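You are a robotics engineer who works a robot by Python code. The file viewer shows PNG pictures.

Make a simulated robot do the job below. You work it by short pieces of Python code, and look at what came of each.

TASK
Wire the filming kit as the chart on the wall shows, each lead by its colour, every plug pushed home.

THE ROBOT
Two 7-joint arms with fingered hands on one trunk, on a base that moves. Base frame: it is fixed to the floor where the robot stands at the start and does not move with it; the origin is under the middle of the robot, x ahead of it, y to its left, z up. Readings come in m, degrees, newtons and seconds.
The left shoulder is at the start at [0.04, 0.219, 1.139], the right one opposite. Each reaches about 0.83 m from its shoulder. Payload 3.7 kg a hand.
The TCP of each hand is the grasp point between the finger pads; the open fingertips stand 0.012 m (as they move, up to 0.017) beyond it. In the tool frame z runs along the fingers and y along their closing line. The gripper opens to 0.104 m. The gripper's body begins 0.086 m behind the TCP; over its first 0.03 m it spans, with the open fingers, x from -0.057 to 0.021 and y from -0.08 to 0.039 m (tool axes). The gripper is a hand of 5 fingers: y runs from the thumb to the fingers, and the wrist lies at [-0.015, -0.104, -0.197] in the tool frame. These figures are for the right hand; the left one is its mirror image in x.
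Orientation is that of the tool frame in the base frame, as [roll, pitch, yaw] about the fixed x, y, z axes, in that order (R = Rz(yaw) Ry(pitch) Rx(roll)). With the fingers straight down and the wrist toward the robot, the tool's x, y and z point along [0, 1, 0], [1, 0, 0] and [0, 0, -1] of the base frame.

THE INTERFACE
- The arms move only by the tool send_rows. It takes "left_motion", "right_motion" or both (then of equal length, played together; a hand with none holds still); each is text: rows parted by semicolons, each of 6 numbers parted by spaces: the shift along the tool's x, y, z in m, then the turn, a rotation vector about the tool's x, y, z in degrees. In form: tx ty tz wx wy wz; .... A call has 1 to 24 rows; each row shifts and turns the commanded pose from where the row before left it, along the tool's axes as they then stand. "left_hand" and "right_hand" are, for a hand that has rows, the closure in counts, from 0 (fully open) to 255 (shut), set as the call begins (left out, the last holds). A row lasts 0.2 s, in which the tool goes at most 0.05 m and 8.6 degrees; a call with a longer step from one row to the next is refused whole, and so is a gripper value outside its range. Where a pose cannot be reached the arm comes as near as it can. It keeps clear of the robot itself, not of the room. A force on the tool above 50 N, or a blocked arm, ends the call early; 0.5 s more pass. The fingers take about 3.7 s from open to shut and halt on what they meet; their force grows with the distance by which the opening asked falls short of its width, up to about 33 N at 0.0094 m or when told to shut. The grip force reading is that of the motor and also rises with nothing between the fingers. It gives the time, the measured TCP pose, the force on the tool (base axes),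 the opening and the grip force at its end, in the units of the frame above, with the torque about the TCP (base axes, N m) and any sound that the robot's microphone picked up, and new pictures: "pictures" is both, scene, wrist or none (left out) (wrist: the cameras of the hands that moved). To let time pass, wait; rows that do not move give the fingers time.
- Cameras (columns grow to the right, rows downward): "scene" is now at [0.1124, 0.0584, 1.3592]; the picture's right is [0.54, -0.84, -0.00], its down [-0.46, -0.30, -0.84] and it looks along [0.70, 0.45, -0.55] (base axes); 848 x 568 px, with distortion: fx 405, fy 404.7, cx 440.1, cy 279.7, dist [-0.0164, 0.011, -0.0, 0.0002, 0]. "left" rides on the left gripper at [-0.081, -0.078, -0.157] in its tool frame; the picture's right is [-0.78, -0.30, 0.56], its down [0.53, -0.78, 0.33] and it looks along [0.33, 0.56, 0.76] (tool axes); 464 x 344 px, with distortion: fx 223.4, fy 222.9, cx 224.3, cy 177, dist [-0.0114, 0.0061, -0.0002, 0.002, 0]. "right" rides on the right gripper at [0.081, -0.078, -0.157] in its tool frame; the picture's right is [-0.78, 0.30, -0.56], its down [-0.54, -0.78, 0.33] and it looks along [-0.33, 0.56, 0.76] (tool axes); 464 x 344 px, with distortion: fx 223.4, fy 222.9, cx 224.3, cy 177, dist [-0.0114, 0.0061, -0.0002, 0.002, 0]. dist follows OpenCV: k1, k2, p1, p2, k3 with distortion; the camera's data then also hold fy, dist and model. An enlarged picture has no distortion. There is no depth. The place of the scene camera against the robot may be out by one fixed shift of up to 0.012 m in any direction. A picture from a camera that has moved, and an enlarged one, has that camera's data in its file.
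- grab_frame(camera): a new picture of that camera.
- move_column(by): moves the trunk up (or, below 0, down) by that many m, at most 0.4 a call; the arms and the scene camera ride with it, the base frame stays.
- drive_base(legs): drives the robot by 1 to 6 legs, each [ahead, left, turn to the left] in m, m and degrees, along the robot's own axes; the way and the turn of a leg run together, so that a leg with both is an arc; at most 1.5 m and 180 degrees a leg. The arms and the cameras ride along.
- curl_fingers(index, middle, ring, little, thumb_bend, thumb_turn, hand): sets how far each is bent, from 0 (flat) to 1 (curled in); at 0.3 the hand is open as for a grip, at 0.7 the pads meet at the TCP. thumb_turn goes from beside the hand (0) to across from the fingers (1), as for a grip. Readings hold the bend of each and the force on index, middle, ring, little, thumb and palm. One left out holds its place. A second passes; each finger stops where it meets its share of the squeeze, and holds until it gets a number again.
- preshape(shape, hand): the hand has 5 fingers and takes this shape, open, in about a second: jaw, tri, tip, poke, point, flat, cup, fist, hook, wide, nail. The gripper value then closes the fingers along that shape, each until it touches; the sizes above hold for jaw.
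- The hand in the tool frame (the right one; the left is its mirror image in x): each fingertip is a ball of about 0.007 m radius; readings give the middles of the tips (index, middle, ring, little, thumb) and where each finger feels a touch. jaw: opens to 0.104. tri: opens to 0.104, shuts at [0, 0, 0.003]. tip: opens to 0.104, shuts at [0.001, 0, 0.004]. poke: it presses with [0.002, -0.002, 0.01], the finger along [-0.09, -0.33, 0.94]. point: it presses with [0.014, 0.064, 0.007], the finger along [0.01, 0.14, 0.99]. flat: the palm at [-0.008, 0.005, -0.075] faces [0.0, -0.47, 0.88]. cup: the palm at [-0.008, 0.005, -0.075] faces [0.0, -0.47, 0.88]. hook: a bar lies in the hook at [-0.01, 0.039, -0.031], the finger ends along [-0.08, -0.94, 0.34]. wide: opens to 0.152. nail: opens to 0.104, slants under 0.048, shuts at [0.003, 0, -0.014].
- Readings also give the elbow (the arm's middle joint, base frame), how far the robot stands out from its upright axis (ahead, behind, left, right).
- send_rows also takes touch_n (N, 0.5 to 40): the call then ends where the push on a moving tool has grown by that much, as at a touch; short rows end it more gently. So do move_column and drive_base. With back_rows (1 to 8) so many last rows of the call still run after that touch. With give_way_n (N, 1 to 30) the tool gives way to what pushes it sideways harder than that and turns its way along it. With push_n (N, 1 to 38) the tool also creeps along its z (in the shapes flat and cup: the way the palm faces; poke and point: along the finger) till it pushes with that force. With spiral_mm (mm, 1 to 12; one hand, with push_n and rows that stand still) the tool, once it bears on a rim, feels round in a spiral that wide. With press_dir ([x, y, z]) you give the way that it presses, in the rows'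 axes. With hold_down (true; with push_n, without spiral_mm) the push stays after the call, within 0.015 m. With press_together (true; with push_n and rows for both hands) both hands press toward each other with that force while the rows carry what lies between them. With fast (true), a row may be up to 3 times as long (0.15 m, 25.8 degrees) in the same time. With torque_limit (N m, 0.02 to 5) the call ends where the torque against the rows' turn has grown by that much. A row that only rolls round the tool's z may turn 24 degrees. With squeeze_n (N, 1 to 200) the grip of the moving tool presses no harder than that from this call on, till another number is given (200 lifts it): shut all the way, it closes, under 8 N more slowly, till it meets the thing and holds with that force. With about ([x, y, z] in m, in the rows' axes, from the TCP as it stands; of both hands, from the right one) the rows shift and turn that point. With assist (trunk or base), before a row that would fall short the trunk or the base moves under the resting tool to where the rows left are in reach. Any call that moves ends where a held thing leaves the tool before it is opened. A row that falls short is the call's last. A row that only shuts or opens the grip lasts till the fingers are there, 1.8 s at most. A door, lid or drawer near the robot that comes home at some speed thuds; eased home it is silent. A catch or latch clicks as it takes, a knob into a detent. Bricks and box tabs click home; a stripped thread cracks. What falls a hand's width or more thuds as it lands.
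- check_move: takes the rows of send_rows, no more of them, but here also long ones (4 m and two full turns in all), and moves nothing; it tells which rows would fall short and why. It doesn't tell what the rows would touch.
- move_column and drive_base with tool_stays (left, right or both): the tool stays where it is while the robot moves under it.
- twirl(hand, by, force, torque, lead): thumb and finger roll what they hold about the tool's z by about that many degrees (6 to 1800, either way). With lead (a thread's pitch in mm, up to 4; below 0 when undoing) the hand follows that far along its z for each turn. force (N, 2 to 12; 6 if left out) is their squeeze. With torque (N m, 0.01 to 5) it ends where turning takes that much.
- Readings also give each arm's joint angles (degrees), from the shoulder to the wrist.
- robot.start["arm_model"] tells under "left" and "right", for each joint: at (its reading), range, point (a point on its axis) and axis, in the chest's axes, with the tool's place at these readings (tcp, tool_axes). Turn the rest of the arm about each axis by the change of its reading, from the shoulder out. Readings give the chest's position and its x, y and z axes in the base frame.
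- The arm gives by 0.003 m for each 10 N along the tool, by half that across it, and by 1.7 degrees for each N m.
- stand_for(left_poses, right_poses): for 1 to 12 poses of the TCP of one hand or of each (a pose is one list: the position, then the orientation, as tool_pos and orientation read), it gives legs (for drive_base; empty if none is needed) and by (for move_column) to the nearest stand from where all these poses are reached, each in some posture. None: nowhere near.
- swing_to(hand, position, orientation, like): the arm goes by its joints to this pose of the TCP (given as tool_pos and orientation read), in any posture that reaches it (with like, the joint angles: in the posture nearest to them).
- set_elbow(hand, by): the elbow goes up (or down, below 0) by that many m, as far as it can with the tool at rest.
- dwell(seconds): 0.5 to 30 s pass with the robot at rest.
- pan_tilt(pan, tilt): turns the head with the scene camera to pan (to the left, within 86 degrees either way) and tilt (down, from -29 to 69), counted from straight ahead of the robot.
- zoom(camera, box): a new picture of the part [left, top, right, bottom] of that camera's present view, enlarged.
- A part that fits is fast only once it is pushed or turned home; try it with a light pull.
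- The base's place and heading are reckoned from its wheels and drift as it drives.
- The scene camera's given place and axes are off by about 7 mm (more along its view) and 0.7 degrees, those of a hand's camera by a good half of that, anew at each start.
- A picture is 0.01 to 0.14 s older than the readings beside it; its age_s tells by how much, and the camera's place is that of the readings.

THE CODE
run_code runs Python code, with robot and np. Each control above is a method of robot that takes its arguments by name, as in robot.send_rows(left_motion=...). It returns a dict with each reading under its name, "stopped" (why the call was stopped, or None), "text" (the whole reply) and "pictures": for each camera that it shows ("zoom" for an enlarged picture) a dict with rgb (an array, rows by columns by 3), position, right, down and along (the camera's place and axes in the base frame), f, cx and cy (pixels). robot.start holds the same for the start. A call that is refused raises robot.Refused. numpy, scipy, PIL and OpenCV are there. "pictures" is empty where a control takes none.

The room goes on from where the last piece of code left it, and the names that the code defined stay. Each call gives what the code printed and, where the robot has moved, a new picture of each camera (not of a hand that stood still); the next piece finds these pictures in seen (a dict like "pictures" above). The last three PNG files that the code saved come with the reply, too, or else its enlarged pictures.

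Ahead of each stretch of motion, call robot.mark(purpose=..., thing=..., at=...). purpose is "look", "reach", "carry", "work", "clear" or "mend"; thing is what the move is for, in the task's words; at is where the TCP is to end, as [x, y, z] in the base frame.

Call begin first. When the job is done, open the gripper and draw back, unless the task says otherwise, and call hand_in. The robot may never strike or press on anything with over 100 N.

Request:
begin()

```text
The code runs in /workdir/runs/start0.
time: 0.0
left_tool_pos: [0.5976, 0.2202, 1.1513]
left_orientation: [-179.8, 0.0, 90.0]
left_contact_force: [0.1, -0.7, 0.5]
left_moment: [0.02, -0.03, 0.02]
left_finger_gap: 0.1035
left_grasp_force: 0.1
left_shape: jaw
left_bend: [0.3, 0.3, 0.3, 0.3, 0.3, 0.97]
left_finger forces: [0.0, 0.1, 0.0, 0.1, 0.0, 0.1]
left_fingertips: [[-0.0053, 0.058, 0.003], [0.0116, 0.0591, 0.0037], [0.0278, 0.0603, 0.0004], [0.0429, 0.0565, -0.0186], [0.0008, -0.059, 0.0024]]
left_joint angles: [91.4, 31.9, -48.6, 78.7, 56.1, -101.7, 32.1]
left_elbow: [0.3182, 0.3732, 1.1596]
right_tool_pos: [0.3602, -0.0237, 1.1518]
right_orientation: [-179.9, 0.0, 90.0]
right_contact_force: [-0.4, 0.1, 0.6]
right_moment: [0.03, -0.02, 0.01]
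right_finger_gap: 0.1033
right_grasp_force: 0.0
right_shape: jaw
right_bend: [0.3, 0.3, 0.3, 0.3, 0.3, 0.97]
right_finger forces: [0.0, 0.0, 0.1, 0.1, 0.1, 0.0]
right_fingertips: [[0.0061, 0.0583, 0.002], [-0.0109, 0.0591, 0.0038], [-0.0283, 0.0587, -0.0007], [-0.0427, 0.0565, -0.0191], [0.0005, -0.0587, 0.0026]]
right_joint angles: [117.1, 22.1, -71.5, 118.0, -91.5, 107.3, -85.8]
right_elbow: [0.3037, -0.3205, 1.2811]
trunk travel left (down, up): [-0.376, 0.095]
robot x, y, heading: [0.0001, 0.0027, 0.0]
stands out: [0.674, 0.358, 0.454, 0.386]
chest position: [0.0031, 0.0003, 1.1385]
chest axes: [[1.0, 0.0, -0.0024], [0.0, 1.0, -0.0007], [0.0024, 0.0007, 1.0]]
head pan, tilt: [32.8, 33.0]
at 0 s; pictures: scene, right, left
```

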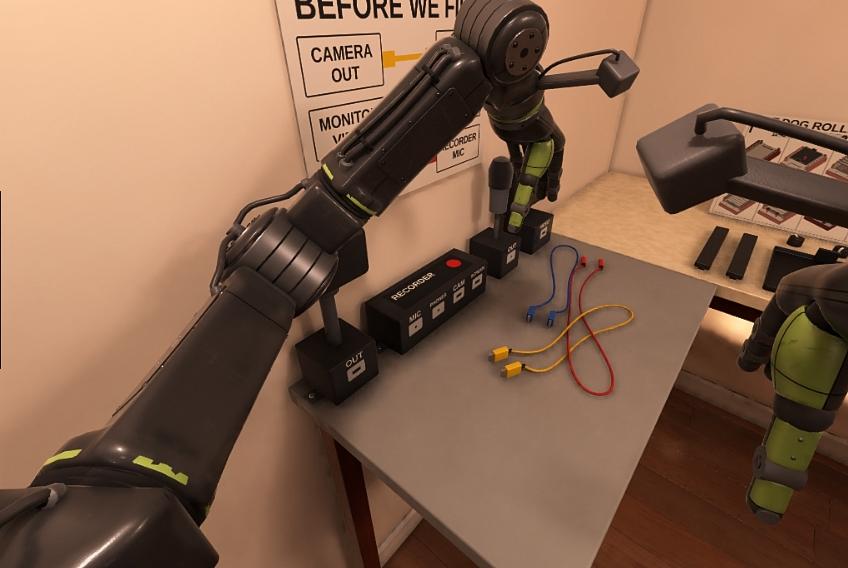

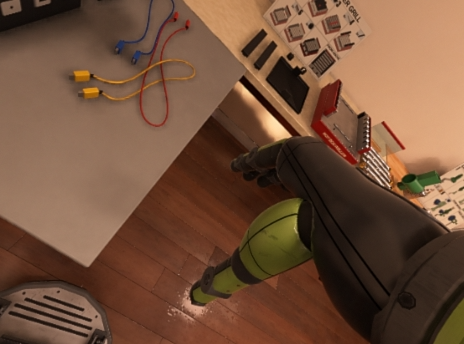

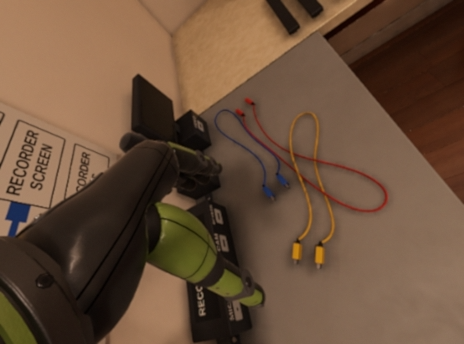

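```python
import numpy as np, cv2
from PIL import Image
s=robot.start
print(s.keys())
for k,v in s['pictures'].items():
    print(k,{a:b for a,b in v.items() if a!='rgb'})
print(s['arm_model'])
z=robot.zoom(camera='scene',box=[270,0,550,200])
z=robot.zoom(camera='scene',box=[290,190,590,410])
z=robot.zoom(camera='left',box=[0,80,200,260])
```

```text
dict_keys(['stopped', 'text', 'time', 'left_tool_pos', 'left_orientation', 'left_contact_force', 'left_moment', 'left_finger_gap', 'left_grasp_force', 'left_shape', 'left_bend', 'left_finger forces', 'left_fingertips', 'left_joint angles', 'left_elbow', 'right_tool_pos', 'right_orientation', 'right_contact_force', 'right_moment', 'right_finger_gap', 'right_grasp_force', 'right_shape', 'right_bend', 'right_finger forces', 'right_fingertips', 'right_joint angles', 'right_elbow', 'trunk travel left (down, up)', 'robot x, y, heading', 'stands out', 'chest position', 'chest axes', 'head pan, tilt', 'pictures', 'arm_model'])
scene {'position': array([0.1124, 0.0584, 1.3592]), 'right': array([ 5.420e-01, -8.403e-01, -7.000e-04]), 'down': array([-0.4596, -0.2958, -0.8374]), 'along': array([ 0.7035,  0.4542, -0.5466]), 'f': 405.0, 'cx': 440.1, 'cy': 279.7, 'fy': 404.7, 'dist': array([-0.0164,  0.011 , -0.    ,  0.0002,  0.    ]), 'model': 'radial', 'age_s': 0.024}
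right {'position': array([0.2816, 0.0569, 1.3096]), 'right': array([ 0.2986, -0.7753,  0.5567]), 'down': array([-0.7771, -0.5362, -0.3299]), 'along': array([ 0.5542, -0.3341, -0.7624]), 'f': 223.4, 'cx': 224.3, 'cy': 177.0, 'fy': 222.9, 'dist': array([-0.0114,  0.0061, -0.0002,  0.002 ,  0.    ]), 'model': 'radial', 'age_s': 0.038}
left {'position': array([0.5192, 0.1393, 1.3079]), 'right': array([-0.2989, -0.7762, -0.5552]), 'down': array([-0.7772,  0.5356, -0.3304]), 'along': array([ 0.5538,  0.3328, -0.7633]), 'f': 223.4, 'cx': 224.3, 'cy': 177.0, 'fy': 222.9, 'dist': array([-0.0114,  0.0061, -0.0002,  0.002 ,  0.    ]), 'model': 'radial', 'age_s': 0.031}
{'left': {'at': [91.35, 31.87, -48.61, 78.68, 56.1, -101.66, 32.15], 'range': [[-66.0, 170.0], [-23.0, 147.0], [-147.0, 147.0], [2.0, 144.0], [-164.0, 164.0], [-115.0, 115.0], [-172.0, 172.0]], 'point': [[0.0373, 0.1498, 0.0008], [0.0373, 0.2183, 0.0008], [0.1181, 0.2686, 0.003], [0.3142, 0.373, 0.0214], [0.3797, 0.337, 0.0812], [0.4869, 0.2331, 0.2131], [0.5201, 0.2332, 0.1693]], 'axis': [[0.0, -1.0, -0.0007], [-0.026, -0.0007, 0.9997], [-0.849, -0.5279, -0.0225], [0.3684, -0.561, -0.7413], [-0.538, 0.5216, -0.6621], [-0.4238, -0.8464, -0.3224], [-0.6049, -0.0005, 0.7963]], 'slides': [False, False, False, False, False, False, False], 'tcp': [0.592, 0.2183, 0.0162], 'tool_axes': [[0.0001, 1.0, 0.0007], [1.0, -0.0001, 0.0038], [0.0038, 0.0007, -1.0]]}, 'right': {'at': [117.05, 22.11, -71.49, 118.01, -91.48, 107.27, -85.83], 'range': [[-66.0, 170.0], [-23.0, 147.0], [-147.0, 147.0], [2.0, 144.0], [-164.0, 164.0], [-115.0, 115.0], [-172.0, 172.0]], 'point': [[0.0373, -0.1514, 0.0006], [0.0373, -0.22, 0.0005], [0.1157, -0.2558, 0.0408], [0.3021, -0.3219, 0.1436], [0.2963, -0.2311, 0.1736], [0.2496, -0.0415, 0.2125], [0.2828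, -0.0414, 0.1687]], 'axis': [[0.0, -1.0, -0.0007], [0.457, 0.0006, -0.8895], [0.8241, -0.3767, 0.4231], [-0.5396, -0.2947, 0.7886], [-0.2347, 0.9523, 0.1952], [-0.7943, -0.0721, -0.6032], [0.6047, 0.0006, -0.7964]], 'slides': [False, False, False, False, False, False, False], 'tcp': [0.3547, -0.0263, 0.0156], 'tool_axes': [[0.0001, 1.0, 0.0008], [1.0, -0.0001, 0.0037], [0.0037, 0.0008, -1.0]]}}
at 0 s; pictures: 002_zoom.png, 003_zoom.png, 004_zoom.png
```

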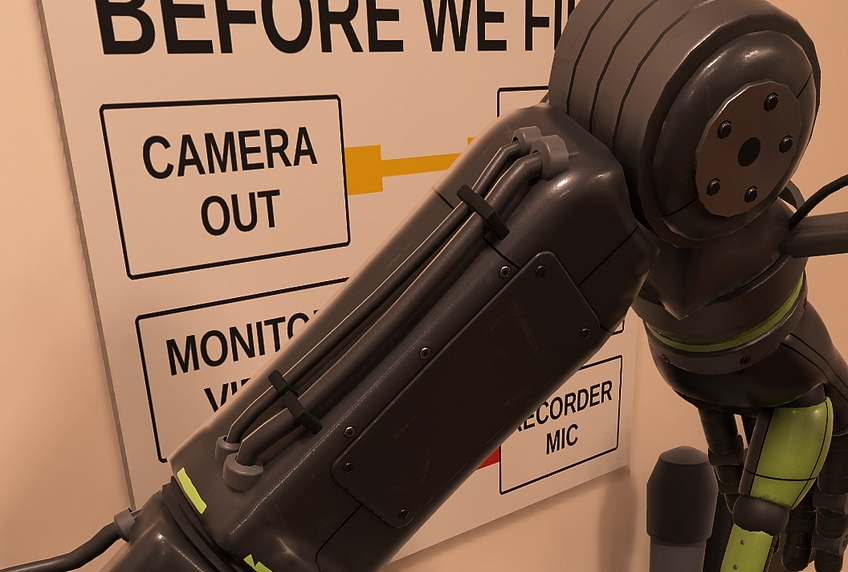

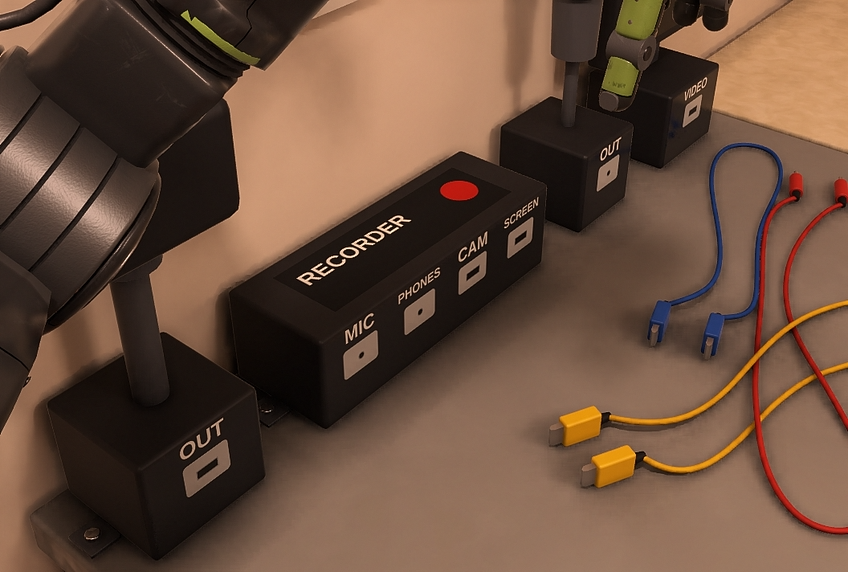

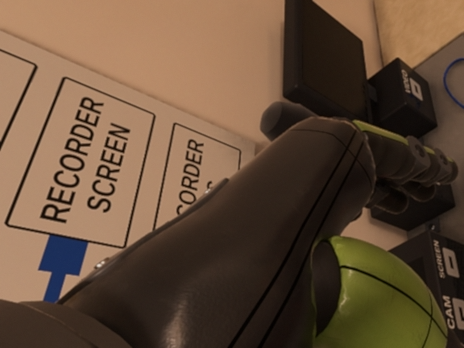

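```python
def ray(p,u,v):
    if 'dist' in p and p.get('dist') is not None:
        K=np.array([[p['f'],0,p['cx']],[0,p.get('fy',p['f']),p['cy']],[0,0,1]])
        x,y=cv2.undistortPoints(np.array([[[u,v]]],float),K,np.array(p['dist'],float))[0,0]
    else:
        x=(u-p['cx'])/p['f']; y=(v-p['cy'])/p.get('fy',p['f'])
    d=np.array(p['along'])+x*np.array(p['right'])+y*np.array(p['down'])
    return np.array(p['position'],float), d/np.linalg.norm(d)
def onz(p,u,v,z):
    o,d=ray(p,u,v); return o+d*(z-o[2])/d[2]
def tri(*obs):
    A=np.zeros((3,3));b=np.zeros(3);rs=[]
    for p,u,v in obs:
        o,d=ray(p,u,v);M=np.eye(3)-np.outer(d,d);A+=M;b+=M@o;rs.append((o,M))
    X=np.linalg.solve(A,b)
    return X,[round(float(np.linalg.norm(M@(X-o))),4) for o,M in rs]
def proj(p,X):
    X=np.atleast_2d(X)-np.array(p['position'])
    c=np.stack([X@np.array(p['right']),X@np.array(p['down']),X@np.array(p['along'])],1)
    K=np.array([[p['f'],0,p['cx']],[0,p.get('fy',p['f']),p['cy']],[0,0,1]],float)
    d=np.array(p['dist'],float) if p.get('dist') is not None else np.zeros(5)
    return cv2.projectPoints(c,np.zeros(3),np.zeros(3),K,d)[0][:,0]
np.set_printoptions(precision=4,suppress=True)
S0=s['pictures']['scene'];L0=s['pictures']['left'];R0=s['pictures']['right']
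print('table far right corner',tri((S0,716,286),(L0,318,32),(R0,245,68)))
print('yellow1',tri((S0,501,353),(L0,297,251),(R0,81,76)))
print('yellow2',tri((S0,513,369),(L0,320,255),(R0,90,93)))
print('blue1',tri((S0,531,312),(L0,267,191),(R0,119,45)))
print('red',tri((S0,601,263),(L0,249,102),(R0,188,23)))
Z1=robot.zoom(camera='scene',box=[470,290,610,390])['pictures']['zoom']
print({a:b for a,b in Z1.items() if a!='rgb'})
Z2=robot.zoom(camera='scene',box=[500,210,640,300])['pictures']['zoom']
Z3=robot.zoom(camera='scene',box=[380,255,520,350])['pictures']['zoom']
```

```text
table far right corner (array([ 1.0422, -0.053 ,  0.8727]), [0.0024, 0.0016, 0.004])
yellow1 (array([0.6018, 0.2459, 0.8726]), [0.0035, 0.0007, 0.0038])
yellow2 (array([0.5799, 0.2129, 0.8715]), [0.0039, 0.0007, 0.0041])
blue1 (array([0.739 , 0.2463, 0.8729]), [0.0041, 0.0009, 0.0042])
red (array([0.9869, 0.1764, 0.8837]), [0.0051, 0.0032, 0.0082])
{'position': array([0.1124, 0.0584, 1.3592]), 'right': array([ 0.542 , -0.8403, -0.0007]), 'down': array([-0.4596, -0.2958, -0.8374]), 'along': array([ 0.7035,  0.4542, -0.5466]), 'f': 2305.7, 'cx': -146.2, 'cy': -58.7, 'age_s': 0.024}
at 0 s; pictures: 005_zoom.png, 006_zoom.png, 007_zoom.png
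```

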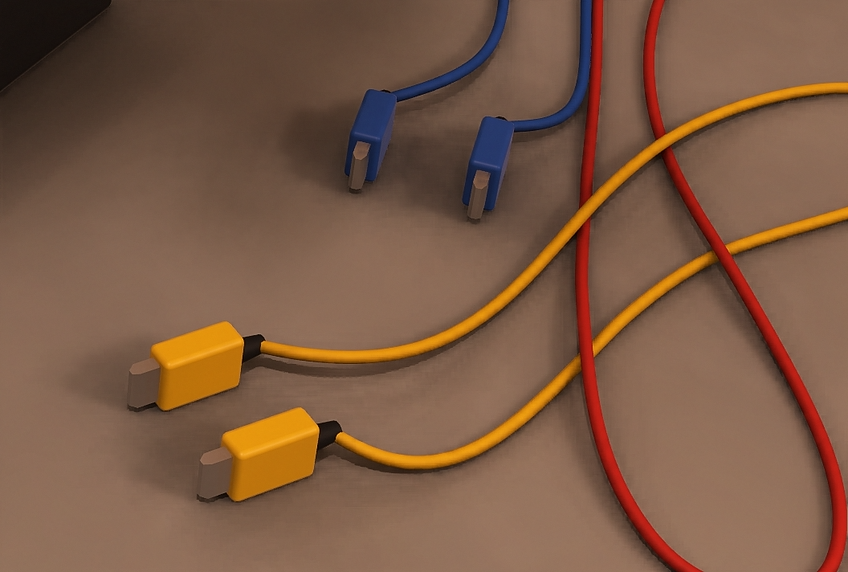

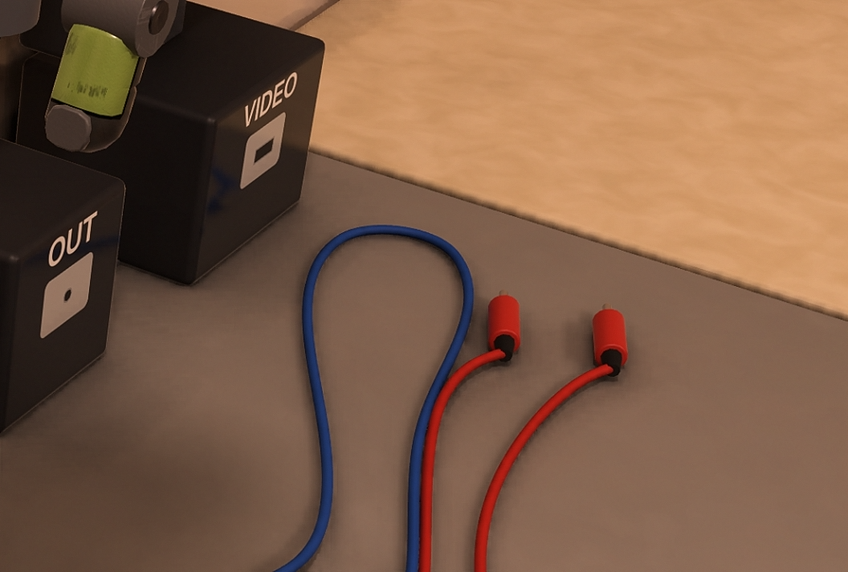

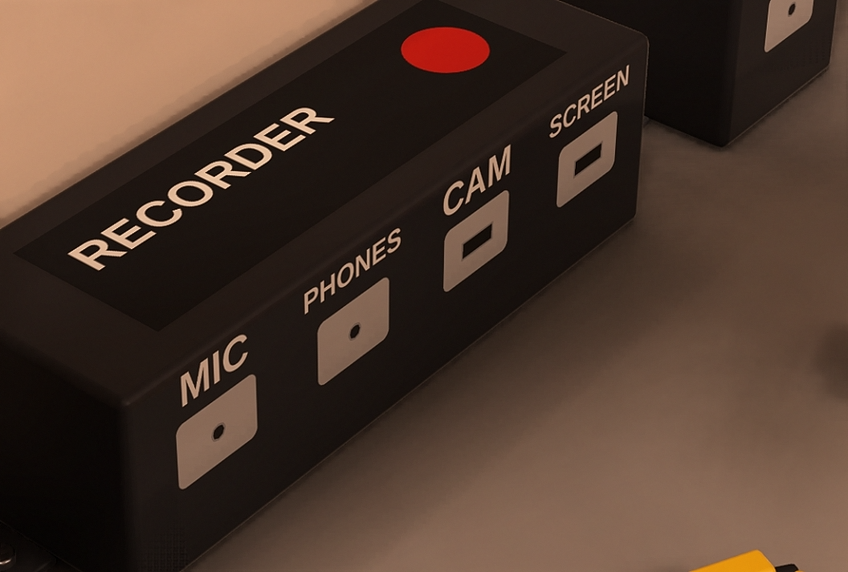

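```python
def zm(cam,box):
    return robot.zoom(camera=cam,box=box)['pictures']['zoom']
Z4=zm('scene',[480,340,546,384])
Z5=zm('scene',[515,297,569,333])
Z6=zm('scene',[444,270,498,306])
```

```text
at 0 s; pictures: 008_zoom.png, 009_zoom.png, 010_zoom.png
```

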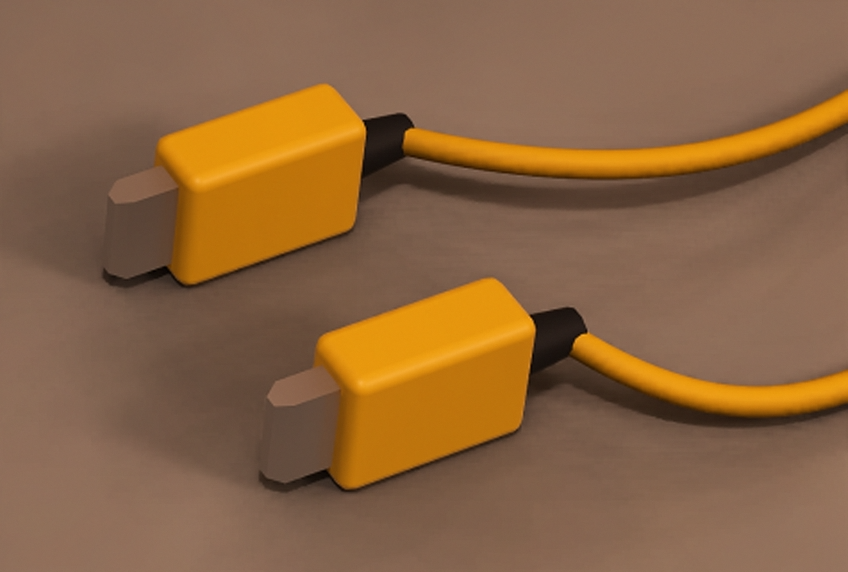

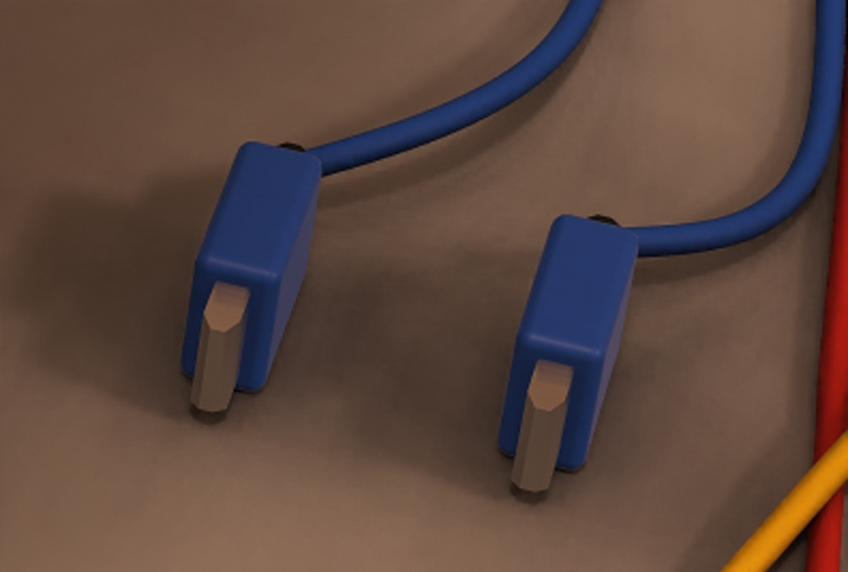

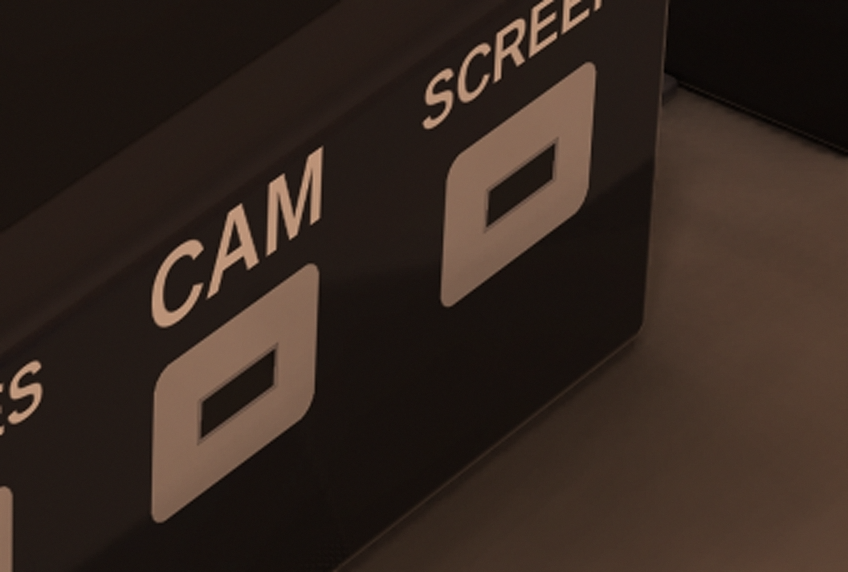

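```python
Z7=zm('left',[275,228,345,280])
Z8=zm('left',[245,160,310,208])
Z9=zm('left',[215,85,280,133])
```

```text
at 0 s; pictures: 011_zoom.png, 012_zoom.png, 013_zoom.png
```

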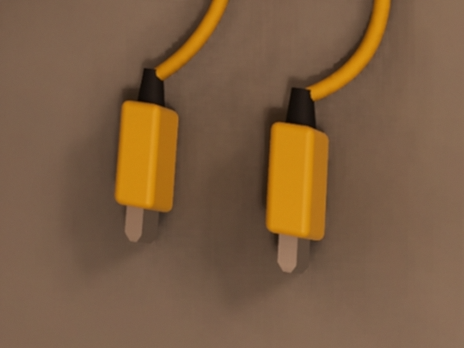

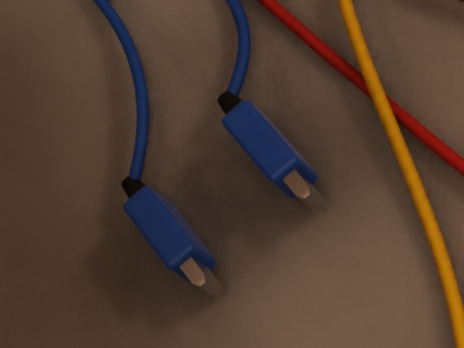

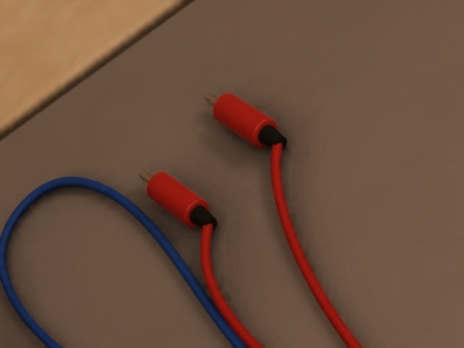

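```python
# triangulate boot ends & tips
print('Y1 boot',tri((Z4,408,137),(Z7,153,72)))
print('Y2 boot',tri((Z4,580,338),(Z7,303,92)))
print('Y1 tip top',tri((Z4,112,195),(Z7,133,241)))
print('Y2 tip top',tri((Z4,270,393),(Z7,287,271)))
print('B1 tip top',tri((Z5,221,330),(Z8,200,285)))
print('B2 tip top',tri((Z5,547,411),(Z8,306,196)))
print('R1 boot',tri((Z2,506,354),(Z9,211,222)))
print('R2 boot',tri((Z2,613,370),(Z9,281,143)))
zt=0.862
for n,(u,v) in dict(far_right=(716,286),near_left=(290,389),edge1=(490,567),edge2=(592,567),far_left=(552,232)).items():
    print(n,onz(S0,u,v,zt))
print('R corner near', onz(R0,88,265,zt), onz(R0,245,68,zt), onz(R0,0,217,zt))
for n,(u,v) in dict(cam_bl=(338,405),cam_br=(379,373),rec_bl=(402,355),rec_br=(484,291),mic_bl=(499,279),mic_br=(517,266),mon_bl=(531,255),mon_br=(550,241),wall=(366,330)).items():
    print(n,onz(S0,u,v,zt))
Z10=zm('scene',[285,220,425,410])
Z11=zm('right',[0,0,240,180])
Z12=zm('left',[110,60,400,340])
```

```text
Y1 boot (array([0.62  , 0.2357, 0.8699]), [0.0016, 0.0016])
Y2 boot (array([0.5983, 0.2018, 0.869 ]), [0.0013, 0.0013])
Y1 tip top (array([0.5814, 0.261 , 0.8767]), [0.002, 0.002])
Y2 tip top (array([0.5599, 0.2276, 0.8773]), [0.0022, 0.0022])
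B1 tip top (array([0.7111, 0.2428, 0.8782]), [0.0015, 0.0015])
B2 tip top (array([0.718 , 0.2034, 0.8781]), [0.0016, 0.0016])
R1 boot (array([0.9609, 0.2102, 0.8764]), [0.0022, 0.0022])
R2 boot (array([0.9705, 0.1732, 0.8768]), [0.0018, 0.0018])
far_right [ 1.0597 -0.0531  0.862 ]
near_left [0.3551 0.4998 0.862 ]
edge1 [0.3046 0.1188 0.862 ]
edge2 [0.3642 0.0263 0.862 ]
far_left [1.1198 0.3433 0.862 ]
R corner near [0.3038 0.0315 0.862 ] [ 1.0657 -0.0596  0.862 ] [0.3171 0.1718 0.862 ]
cam_bl [0.3738 0.4128 0.862 ]
cam_br [0.4589 0.4031 0.862 ]
rec_bl [0.5136 0.3969 0.862 ]
rec_br [0.766  0.3679 0.862 ]
mic_bl [0.8265 0.3616 0.862 ]
mic_br [0.9009 0.3505 0.862 ]
mon_bl [0.9684 0.3428 0.862 ]
mon_br [1.0658 0.3293 0.862 ]
wall [0.5305 0.495  0.862 ]
at 0 s; pictures: 014_zoom.png, 015_zoom.png, 016_zoom.png
```

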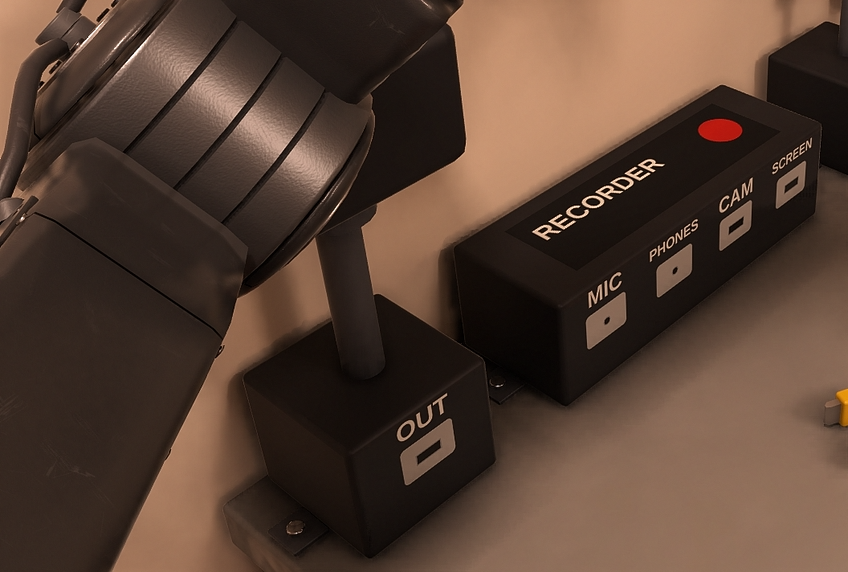

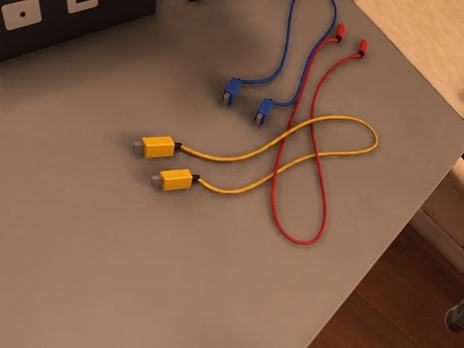

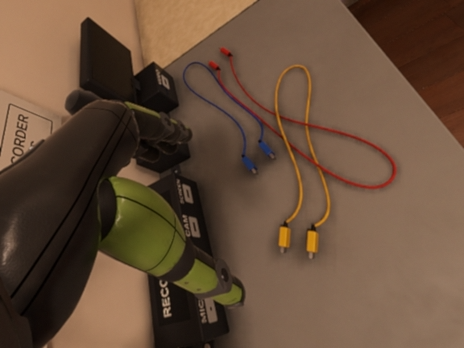

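```python
from scipy.spatial.transform import Rotation as Rot
zt=0.860
pts=np.array([onz(Z10,370,558,zt),onz(Z10,495,461,zt),onz(Z10,568,405,zt),onz(Z10,814,214,zt),onz(Z3,727,146,zt),onz(Z2,105,352,zt),onz(Z2,192,284,zt),onz(Z2,299,201,zt)])
print(pts)
c=np.polyfit(pts[:,0],pts[:,1],1);print(c,np.degrees(np.arctan(c[0])))
a=np.arctan(c[0]);T=np.array([np.cos(a),np.sin(a),0]);N=np.array([-np.sin(a),np.cos(a),0]);UP=np.array([0,0,1.])
print(pts@N,pts@T)
dface=(pts@N).mean()
def onpl(p,u,v,n,d):
    o,r=ray(p,u,v);return o+r*(d-o@n)/(r@n)
def tn(X): return np.array([X@T,X@N,X[2]])
socks={}
for n,(p,u,v) in dict(camout=(Z10,428,452),mic=(Z3,218,432),phones=(Z3,354,331),cam=(Z3,477,241),screen=(Z3,588,159),micout=(Z2,67,295),video=(Z2,263,151)).items():
    socks[n]=onpl(p,u,v,N,dface);print(n,socks[n],tn(socks[n]))
for n,(p,u,v) in dict(s1=(Z6,200,400),s2=(Z6,275,345),s3=(Z6,274,387),s4=(Z6,199,441),rectop=(Z3,125,403),camtop=(Z10,352,453),montop=(Z2,212,120)).items():
    print(n,tn(onpl(p,u,v,N,dface)))
for z in (0.1,0.2,0.3):
    print(z,[onz(R0,u,v,z)[:2] for u,v in [(0,291),(45,280),(80,288),(103,310),(110,340)]])
print('leg',onz(S0,376,567,0.4),onz(S0,330,440,0.82))
print('mic top',tri((S0,500,160),(L0,125,141)))
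print('wall',tn(onz(S0,290,389,zt)),'front',tn(onz(S0,716,286,zt)),tn(onz(S0,592,567,zt)),tn(onz(R0,88,265,zt)))
Z13=zm('left',[100,55,240,205])
Z14=zm('right',[150,0,464,240])
Z15=zm('scene',[548,100,848,568])
```

```text
[[0.3731 0.4147 0.86  ]
 [0.4591 0.4044 0.86  ]
 [0.5164 0.3972 0.86  ]
 [0.769  0.3671 0.86  ]
 [0.8303 0.3596 0.86  ]
 [0.9049 0.351  0.86  ]
 [0.9746 0.3429 0.86  ]
 [1.0693 0.3316 0.86  ]]
[-0.1194  0.4591] -6.809089161485972
[0.456  0.456  0.4557 0.4557 0.4555 0.4558 0.456  0.456 ] [0.3213 0.4079 0.4656 0.7201 0.7818 0.8569 0.927  1.0224]
camout [0.417  0.4093 0.9007] [0.3655 0.4558 0.9007]
mic [0.5519 0.3932 0.9008] [0.5014 0.4558 0.9008]
phones [0.6136 0.3858 0.9012] [0.5635 0.4558 0.9012]
cam [0.6756 0.3784 0.9012] [0.626  0.4558 0.9012]
screen [0.7376 0.371  0.9014] [0.6884 0.4558 0.9014]
micout [0.869  0.3553 0.9019] [0.8207 0.4558 0.9019]
video [1.0235 0.3369 0.9021] [0.9763 0.4558 0.9021]
s1 [0.6182 0.4558 0.9044]
s2 [0.6338 0.4558 0.9045]
s3 [0.6339 0.4558 0.8979]
s4 [0.6182 0.4558 0.8981]
rectop [0.4652 0.4558 0.9343]
camtop [0.3233 0.4558 0.9334]
montop [0.9238 0.4558 0.9359]
0.1 [array([0.1603, 0.1994]), array([0.237 , 0.0967]), array([ 0.2529, -0.0345]), array([ 0.2083, -0.1642]), array([ 0.1198, -0.2501])]
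0.2 [array([0.1703, 0.1876]), array([0.2406, 0.0934]), array([ 0.2552, -0.0269]), array([ 0.2144, -0.1459]), array([ 0.1332, -0.2247])]
0.3 [array([0.1804, 0.1758]), array([0.2443, 0.0901]), array([ 0.2576, -0.0194]), array([ 0.2204, -0.1276]), array([ 0.1466, -0.1994])]
leg [0.3547 0.3743 0.4   ] [0.3411 0.4054 0.82  ]
mic top (array([0.8755, 0.4018, 1.1085]), [0.0041, 0.0041])
wall [0.2941 0.5403 0.86  ] front [1.0624 0.0729 0.86  ] [0.3595 0.0693 0.86  ] [0.2981 0.0672 0.86  ]
at 0 s; pictures: 017_zoom.png, 018_zoom.png, 019_zoom.png
```

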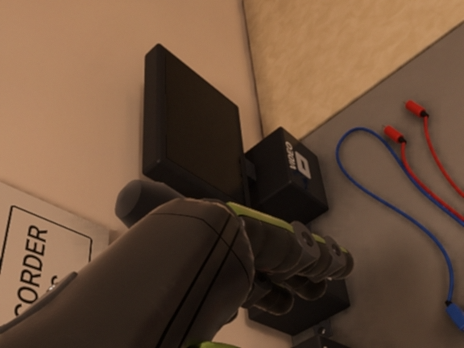

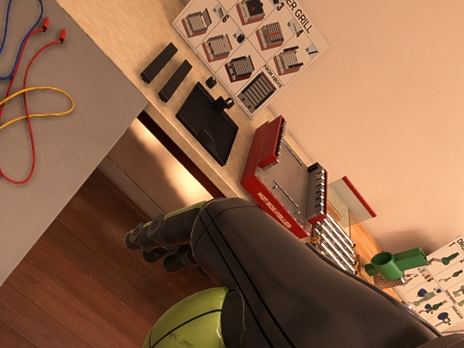

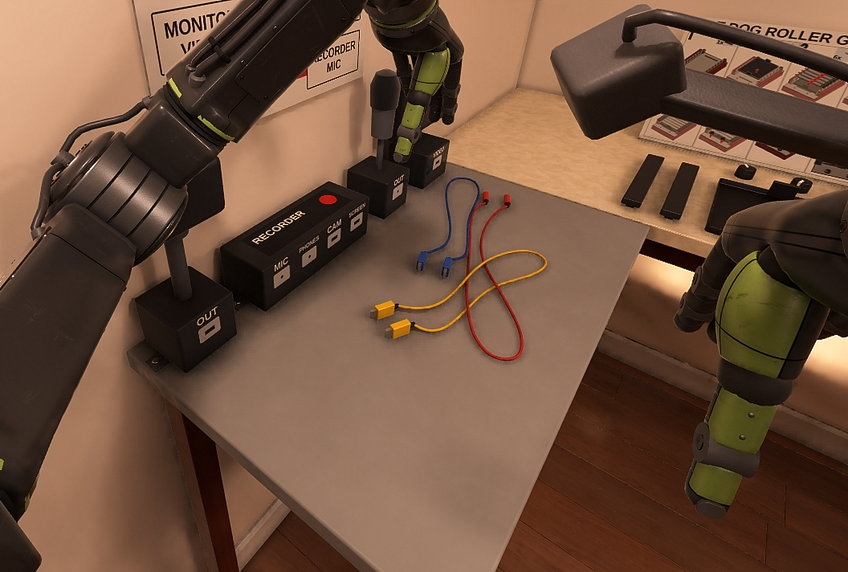

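```python
from scipy.optimize import least_squares
AM=s['arm_model']
def rodr(ax,th):
    K=np.array([[0,-ax[2],ax[1]],[ax[2],0,-ax[0]],[-ax[1],ax[0],0]]);return np.eye(3)+np.sin(th)*K+(1-np.cos(th))*K@K
for h in AM:
    AM[h]['ax']=[np.array(x)/np.linalg.norm(x) for x in AM[h]['axis']]; AM[h]['pt']=[np.array(x) for x in AM[h]['point']]
def fk(h,q):
    m=AM[h];R=np.eye(3);p=np.zeros(3);P=[]
    for i in range(7):
        P.append(R@m['pt'][i]+p)
        Ri=rodr(m['ax'][i],np.radians(q[i]-m['at'][i]));pi=m['pt'][i]-Ri@m['pt'][i]
        p=R@pi+p;R=R@Ri
    return R@np.array(m['tcp'])+p,R@np.array(m['tool_axes']).T,P
def ik(h,pos,R,q0,w=0.02):
    m=AM[h];rg=np.array(m['range']);mid=rg.mean(1);half=(rg[:,1]-rg[:,0])/2
    def f(q):
        p,Rq,_=fk(h,q)
        return np.r_[(p-pos)*10,Rot.from_matrix(Rq@R.T).as_rotvec()*2,w*((q-mid)/half)**3]
    r=least_squares(f,np.clip(q0,rg[:,0]+1,rg[:,1]-1),bounds=(rg[:,0],rg[:,1]),x_scale=30,max_nfev=40)
    return r.x,np.linalg.norm(r.fun[:6]),np.min(half-abs(r.x-mid))
def Rtool(head,tilt,h='right'):
    # plug heading (deg), fingers leaning toward the plug's tip by tilt
    p=np.array([np.cos(np.radians(head)),np.sin(np.radians(head)),0]);c,s_=np.cos(np.radians(tilt)),np.sin(np.radians(tilt))
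    z=-UP*c+p*s_;x=p*c+UP*s_
    if h=='left': x=-x
    return np.stack([x,np.cross(z,x),z],1)
print(fk('right',AM['right']['at'])[:2])
jobs={'Y1':(0.568,0.317,0.87,153),'Y2':(0.551,0.281,0.87,153),'B1':(0.702,0.333,0.87,197),'R1':(0.965,0.335,0.87,22),'R2':(0.98,0.298,0.87,22),
'camout':(0.3655,0.44,0.9,90),'mic':(0.501,0.44,0.9,90),'screen':(0.688,0.44,0.9,90),'micout':(0.821,0.44,0.9,90),'video':(0.976,0.44,0.9,90)}
rng=np.random.default_rng(0)
def test(h,bt,bn,hd,cz,tilt=28,names=None,seeds=None):
    Rb=rodr(UP,np.radians(hd));out={}
    for k,(t,n,z,head) in jobs.items():
        if names and k not in names: continue
        pos=Rb.T@(np.array([t-bt,n-bn,z-cz]));R=Rb.T@Rtool(head,tilt,h)
        res=[ik(h,pos,R,np.array(q0,float)) for q0 in (seeds or [AM[h]['at']])]
        q,e,mg=min(res,key=lambda r:r[1]*100-r[2]*0.01)
        P=fk(h,q)[2]
        print(f'  {k:7s} err {e:.3f} margin {mg:5.1f}',np.round(q),'elbow',np.round(Rb@P[3]+[bt,bn,cz],2))
import time
t0=time.time()
for st in [(0.45,-0.18,90,1.14),(0.45,-0.18,90,1.2),(0.5,-0.18,70,1.14)]:
    print(st);test('right',*st)
print(time.time()-t0)
```

```text
(array([ 0.3547, -0.0263,  0.0156]), array([[ 0.0001,  1.    ,  0.0037],
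       [ 1.    , -0.0001,  0.0008],
       [ 0.0008,  0.0037, -1.    ]]))
(0.45, -0.18, 90, 1.14)
  Y1      err 0.000 margin  12.9 [  75.   47.  -93.  120. -151.   70.  -58.] elbow [0.89 0.08 1.08]
  Y2      err 0.000 margin  10.5 [  77.   46.  -98.  127. -154.   76.  -51.] elbow [0.88 0.09 1.08]
  B1      err 0.000 margin   1.7 [  47.   61.  -51.   93.  -87.   51. -170.] elbow [ 0.94 -0.01  1.04]
  R1      err 0.000 margin  12.1 [  91.   39. -118.   51. -102.  103.   -1.] elbow [0.85 0.12 1.13]
  R2      err 0.000 margin  11.8 [  94.   47. -120.   65. -103.  103.    4.] elbow [0.89 0.09 1.15]
  camout  err 0.258 margin   0.0 [  81.  -23.  -90.   34. -139.   99.  -27.] elbow [0.53 0.14 1.1 ]
  mic     err 0.000 margin  18.2 [  94.   -5. -114.   57. -112.   95.  -17.] elbow [0.63 0.17 1.15]
  screen  err 0.000 margin  26.7 [  97.   25. -116.   81. -121.   88.  -19.] elbow [0.79 0.15 1.17]
  micout  err 0.000 margin  32.5 [  94.   43. -110.   83. -130.   83.  -32.] elbow [0.87 0.1  1.15]
  video   err 0.000 margin  30.7 [  87.   56. -101.   70. -133.   69.  -52.] elbow [0.92 0.05 1.13]
(0.45, -0.18, 90, 1.2)
  Y1      err 0.000 margin   3.6 [  64.   45.  -92.  115. -160.   67.  -58.] elbow [0.88 0.07 1.1 ]
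  Y2      err 0.001 margin   0.6 [  67.   44.  -99.  121. -163.   72.  -50.] elbow [0.88 0.08 1.11]
  B1      err 0.064 margin   0.0 [  43.   59.  -54.   90.  -90.   44. -172.] elbow [ 0.93 -0.01  1.08]
  R1      err 0.000 margin  16.5 [  81.   35. -113.   44. -106.   98.   -1.] elbow [0.84 0.12 1.15]
  R2      err 0.000 margin  16.3 [  84.   44. -115.   59. -106.   99.    5.] elbow [0.88 0.09 1.17]
  camout  err 0.311 margin   0.0 [  74.  -23.  -90.   32. -144.   94.  -25.] elbow [0.53 0.13 1.12]
  mic     err 0.000 margin  16.8 [  85.   -6. -113.   52. -119.   92.  -16.] elbow [0.62 0.17 1.17]
  screen  err 0.000 margin  29.6 [  90.   24. -116.   77. -126.   85.  -17.] elbow [0.78 0.15 1.19]
  micout  err 0.000 margin  29.6 [  86.   41. -110.   79. -134.   78.  -29.] elbow [0.87 0.11 1.18]
  video   err 0.000 margin  28.0 [  81.   53. -102.   66. -136.   63.  -48.] elbow [0.91 0.06 1.16]
(0.5, -0.18, 70, 1.14)
  Y1      err 0.000 margin  20.0 [  84.   13. -103.  100. -144.   63.  -58.] elbow [0.87 0.06 1.1 ]
  Y2      err 0.000 margin  18.0 [  86.   12. -105.  107. -146.   68.  -51.] elbow [0.87 0.06 1.11]
  B1      err 0.000 margin   0.7 [  67.   28.  -72.   75.  -88.   52. -171.] elbow [ 0.93 -0.01  1.04]
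  R1      err 0.127 margin   5.8 [  81.   -6. -103.    8. -119.  100.  -19.] elbow [0.77 0.09 1.09]
  R2      err 0.000 margin  11.0 [  86.    6. -114.   32. -105.  104.   -8.] elbow [0.84 0.07 1.11]
  camout  err 1.293 margin   0.0 [  77.  -23.  -90.   59. -144.   83.  -24.] elbow [0.68 0.09 1.08]
  mic     err 0.545 margin   0.0 [  79.  -23.  -90.   50. -143.   91.  -31.] elbow [0.68 0.09 1.09]
  screen  err 0.000 margin  10.8 [  89.  -12. -108.   47. -123.   85.  -35.] elbow [0.74 0.1  1.13]
  micout  err 0.000 margin  27.8 [  91.    5. -110.   55. -124.   77.  -40.] elbow [0.84 0.08 1.14]
  video   err 0.000 margin  38.8 [  88.   16. -106.   45. -125.   64.  -57.] elbow [0.89 0.05 1.13]
1.0293638706207275
at 0 s; pictures: none, as the robot has not moved
```

```python
for n_ in (0.46,0.48,0.5): print(n_,[tn(onpl(Z10,u,v,N,n_)) for u,v in [(466,152),(452,25),(345,225)]])
for st in [(0.42,-0.21,100,1.14),(0.42,-0.21,105,1.14),(0.38,-0.21,97,1.14)]:
    print(st);test('right',*st,seeds=[AM['right']['at'],[75,47,-93,120,-151,70,-58],[60,60,-80,100,-140,40,-120]])
robot.mark(purpose='look',thing='floor in front of the table',at=list(s['right_tool_pos']))
r=robot.pan_tilt(pan=-55,tilt=52)
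```

```text
0.46 [array([0.4154, 0.46  , 1.0568]), array([0.4157, 0.46  , 1.1228]), array([0.3446, 0.46  , 1.0531])]
0.48 [array([0.4314, 0.48  , 1.0412]), array([0.4317, 0.48  , 1.1106]), array([0.357 , 0.48  , 1.0374])]
0.5 [array([0.4474, 0.5   , 1.0256]), array([0.4477, 0.5   , 1.0985]), array([0.3693, 0.5   , 1.0216])]
(0.42, -0.21, 100, 1.14)
  Y1      err 0.000 margin  12.9 [  62.   64.  -79.  123. -151.   68.  -64.] elbow [0.88 0.05 1.07]
  Y2      err 0.000 margin   9.5 [  63.   64.  -83.  130. -155.   73.  -58.] elbow [0.88 0.05 1.07]
  B1      err 0.096 margin   0.0 [  20.   66.  -17.   93.  -90.   57. -172.] elbow [ 0.9  -0.02  1.02]
  R1      err 0.000 margin  13.2 [  88.   52. -114.   49. -107.  102.   -6.] elbow [0.83 0.11 1.13]
  R2      err 0.000 margin  12.0 [  91.   61. -114.   62. -109.  103.   -2.] elbow [0.86 0.08 1.13]
  camout  err 0.001 margin   7.8 [  87.  -15. -109.   28. -117.   96.  -26.] elbow [0.48 0.14 1.12]
  mic     err 0.000 margin  21.7 [  97.   12. -118.   68. -111.   93.  -14.] elbow [0.63 0.18 1.17]
  screen  err 0.000 margin  25.9 [  96.   42. -114.   85. -126.   89.  -22.] elbow [0.79 0.14 1.16]
  micout  err 0.000 margin  30.0 [  90.   59. -104.   83. -134.   82.  -37.] elbow [0.86 0.09 1.14]
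  video   err 0.000 margin  30.5 [  83.   68.  -94.   66. -133.   65.  -58.] elbow [0.89 0.05 1.12]
(0.42, -0.21, 105, 1.14)
  Y1      err 0.000 margin  11.7 [  54.   71.  -71.  127. -152.   68.  -63.] elbow [0.88 0.06 1.07]
  Y2      err 0.000 margin   8.0 [  55.   70.  -76.  134. -156.   74.  -57.] elbow [0.88 0.06 1.07]
  B1      err 0.098 margin   0.0 [  -1.   67.    4.   96.  -90.   57. -172.] elbow [ 0.9  -0.02  1.02]
  R1      err 0.000 margin  12.3 [  89.   62. -112.   56. -109.  103.   -4.] elbow [0.84 0.11 1.13]
  R2      err 0.000 margin  10.5 [  89.   70. -110.   67. -112.  104.   -1.] elbow [0.87 0.08 1.13]
  camout  err 0.000 margin  17.0 [  91.   -5. -113.   43. -111.   98.  -18.] elbow [0.5  0.18 1.14]
  mic     err 0.000 margin  20.8 [  98.   20. -120.   74. -111.   94.  -10.] elbow [0.63 0.2  1.18]
  screen  err 0.000 margin  23.6 [  96.   51. -113.   90. -127.   91.  -21.] elbow [0.79 0.15 1.16]
  micout  err 0.000 margin  27.9 [  87.   68. -100.   88. -136.   83.  -37.] elbow [0.86 0.09 1.13]
  video   err 0.000 margin  29.1 [  77.   77.  -87.   71. -135.   66.  -58.] elbow [0.89 0.05 1.12]
(0.38, -0.21, 97, 1.14)
  Y1      err 0.000 margin  15.5 [  57.   66.  -72.  120. -149.   63.  -72.] elbow [0.86 0.01 1.06]
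  Y2      err 0.000 margin  11.5 [  55.   66.  -73.  128. -153.   68.  -66.] elbow [0.86 0.01 1.06]
  B1      err 0.244 margin   0.0 [  27.   67.  -24.   90.  -90.   57. -172.] elbow [ 0.87 -0.03  1.03]
  R1      err 0.000 margin  16.9 [  84.   45. -110.   33. -111.   98.  -16.] elbow [0.78 0.11 1.11]
  R2      err 0.000 margin  15.5 [  88.   56. -112.   50. -111.   99.  -10.] elbow [0.82 0.08 1.13]
  camout  err 0.000 margin  12.8 [  89.  -10. -111.   39. -115.   96.  -23.] elbow [0.48 0.15 1.13]
  mic     err 0.000 margin  23.4 [  97.   15. -117.   69. -114.   92.  -16.] elbow [0.62 0.17 1.17]
  screen  err 0.000 margin  28.8 [  95.   43. -112.   82. -128.   86.  -27.] elbow [0.77 0.12 1.15]
  micout  err 0.000 margin  30.1 [  89.   58. -103.   77. -134.   77.  -43.] elbow [0.83 0.07 1.13]
  video   err 0.000 margin  34.5 [  84.   63.  -96.   55. -130.   59.  -65.] elbow [0.85 0.05 1.12]
at 2 s; pictures: scene
```

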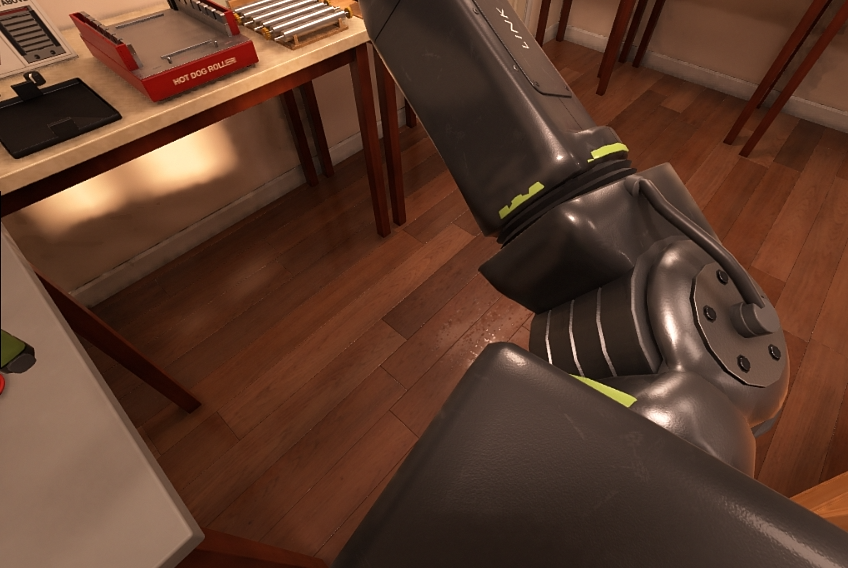

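```python
S1=seen['scene']
for z in (0,0.45,0.75,0.86):
    print(z,[tn(onz(S1,u,v,z))[:2] for u,v in [(793,497),(847,471),(847,522)]])
print('leg foot',tn(onz(S1,192,410,0)),tn(onz(S1,385,236,0)),tn(onz(S1,730,142,0)))
print('corner',tn(onz(S1,199,533,0.86)))
for z in (0.3,0.5,0.6,0.7): print(z,tn(onz(S1,205,529,z)),tn(onz(S1,320,558,z)),tn(onz(S1,245,567,z)))
zm('scene',[700,380,848,568]);
```

```text
0 [array([-0.5465, -0.9225]), array([-0.6491, -1.1105]), array([-0.6748, -0.9546])]
0.45 [array([-0.3336, -0.6306]), array([-0.4015, -0.7548]), array([-0.4185, -0.6518])]
0.75 [array([-0.1917, -0.4359]), array([-0.2364, -0.5177]), array([-0.2475, -0.4499])]
0.86 [array([-0.1397, -0.3646]), array([-0.1758, -0.4307]), array([-0.1849, -0.3759])]
leg foot [1.0161 0.1276 0.    ] [ 1.1208 -0.8554  0.    ] [ 0.1988 -2.6836 -0.    ]
corner [0.2887 0.0612 0.86  ]
0.3 [0.5348 0.1961 0.3   ] [0.3063 0.0615 0.3   ] [0.41  0.175 0.3  ]
0.5 [0.4465 0.1459 0.5   ] [0.2625 0.0375 0.5   ] [0.3459 0.1289 0.5   ]
0.6 [0.4023 0.1208 0.6   ] [0.2405 0.0255 0.6   ] [0.3139 0.1059 0.6   ]
0.7 [0.3581 0.0957 0.7   ] [0.2186 0.0135 0.7   ] [0.2819 0.0828 0.7   ]
at 2 s; pictures: 022_zoom.png
```

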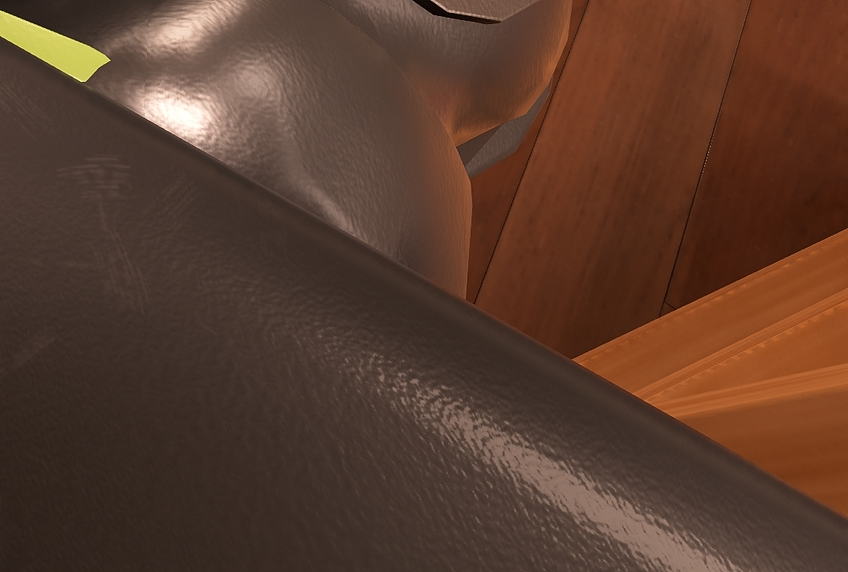

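```python
r=robot.pan_tilt(pan=-86,tilt=52)
```

```text
at 3 s; pictures: scene
```

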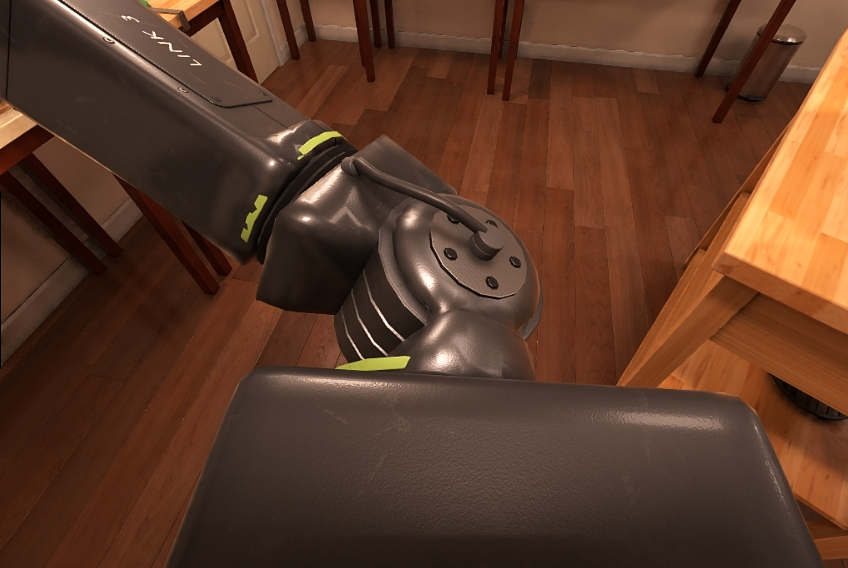

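```python
S2=seen['scene']
print(S2['position'])
for z in (0.75,0.86,0.92,1.0):
    print(z,[tn(onz(S2,u,v,z))[:2] for u,v in [(722,250),(846,30),(847,310)]])
for z in (0,0.1,0.2,0.3): print('leg',z,tn(onz(S2,618,384,z)),tn(onz(S2,683,268,z)))
```

```text
[ 0.0295 -0.0864  1.3271]
0.75 [array([-0.397 , -0.7011]), array([-1.0654, -1.8941]), array([-0.5759, -0.5943])]
0.86 [array([-0.3138, -0.5831]), array([-0.8548, -1.5487]), array([-0.4586, -0.4967])]
0.92 [array([-0.2684, -0.5188]), array([-0.7399, -1.3604]), array([-0.3946, -0.4435])]
1.0 [array([-0.2079, -0.433 ]), array([-0.5868, -1.1092]), array([-0.3093, -0.3725])]
leg 0 [-0.4607 -0.7672  0.    ] [-0.7749 -1.3622  0.    ]
leg 0.1 [-0.423  -0.7155  0.1   ] [-0.7135 -1.2658  0.1   ]
leg 0.2 [-0.3853 -0.6639  0.2   ] [-0.6522 -1.1694  0.2   ]
leg 0.3 [-0.3476 -0.6123  0.3   ] [-0.5908 -1.0729  0.3   ]
at 3 s; pictures: none, as the robot has not moved
```

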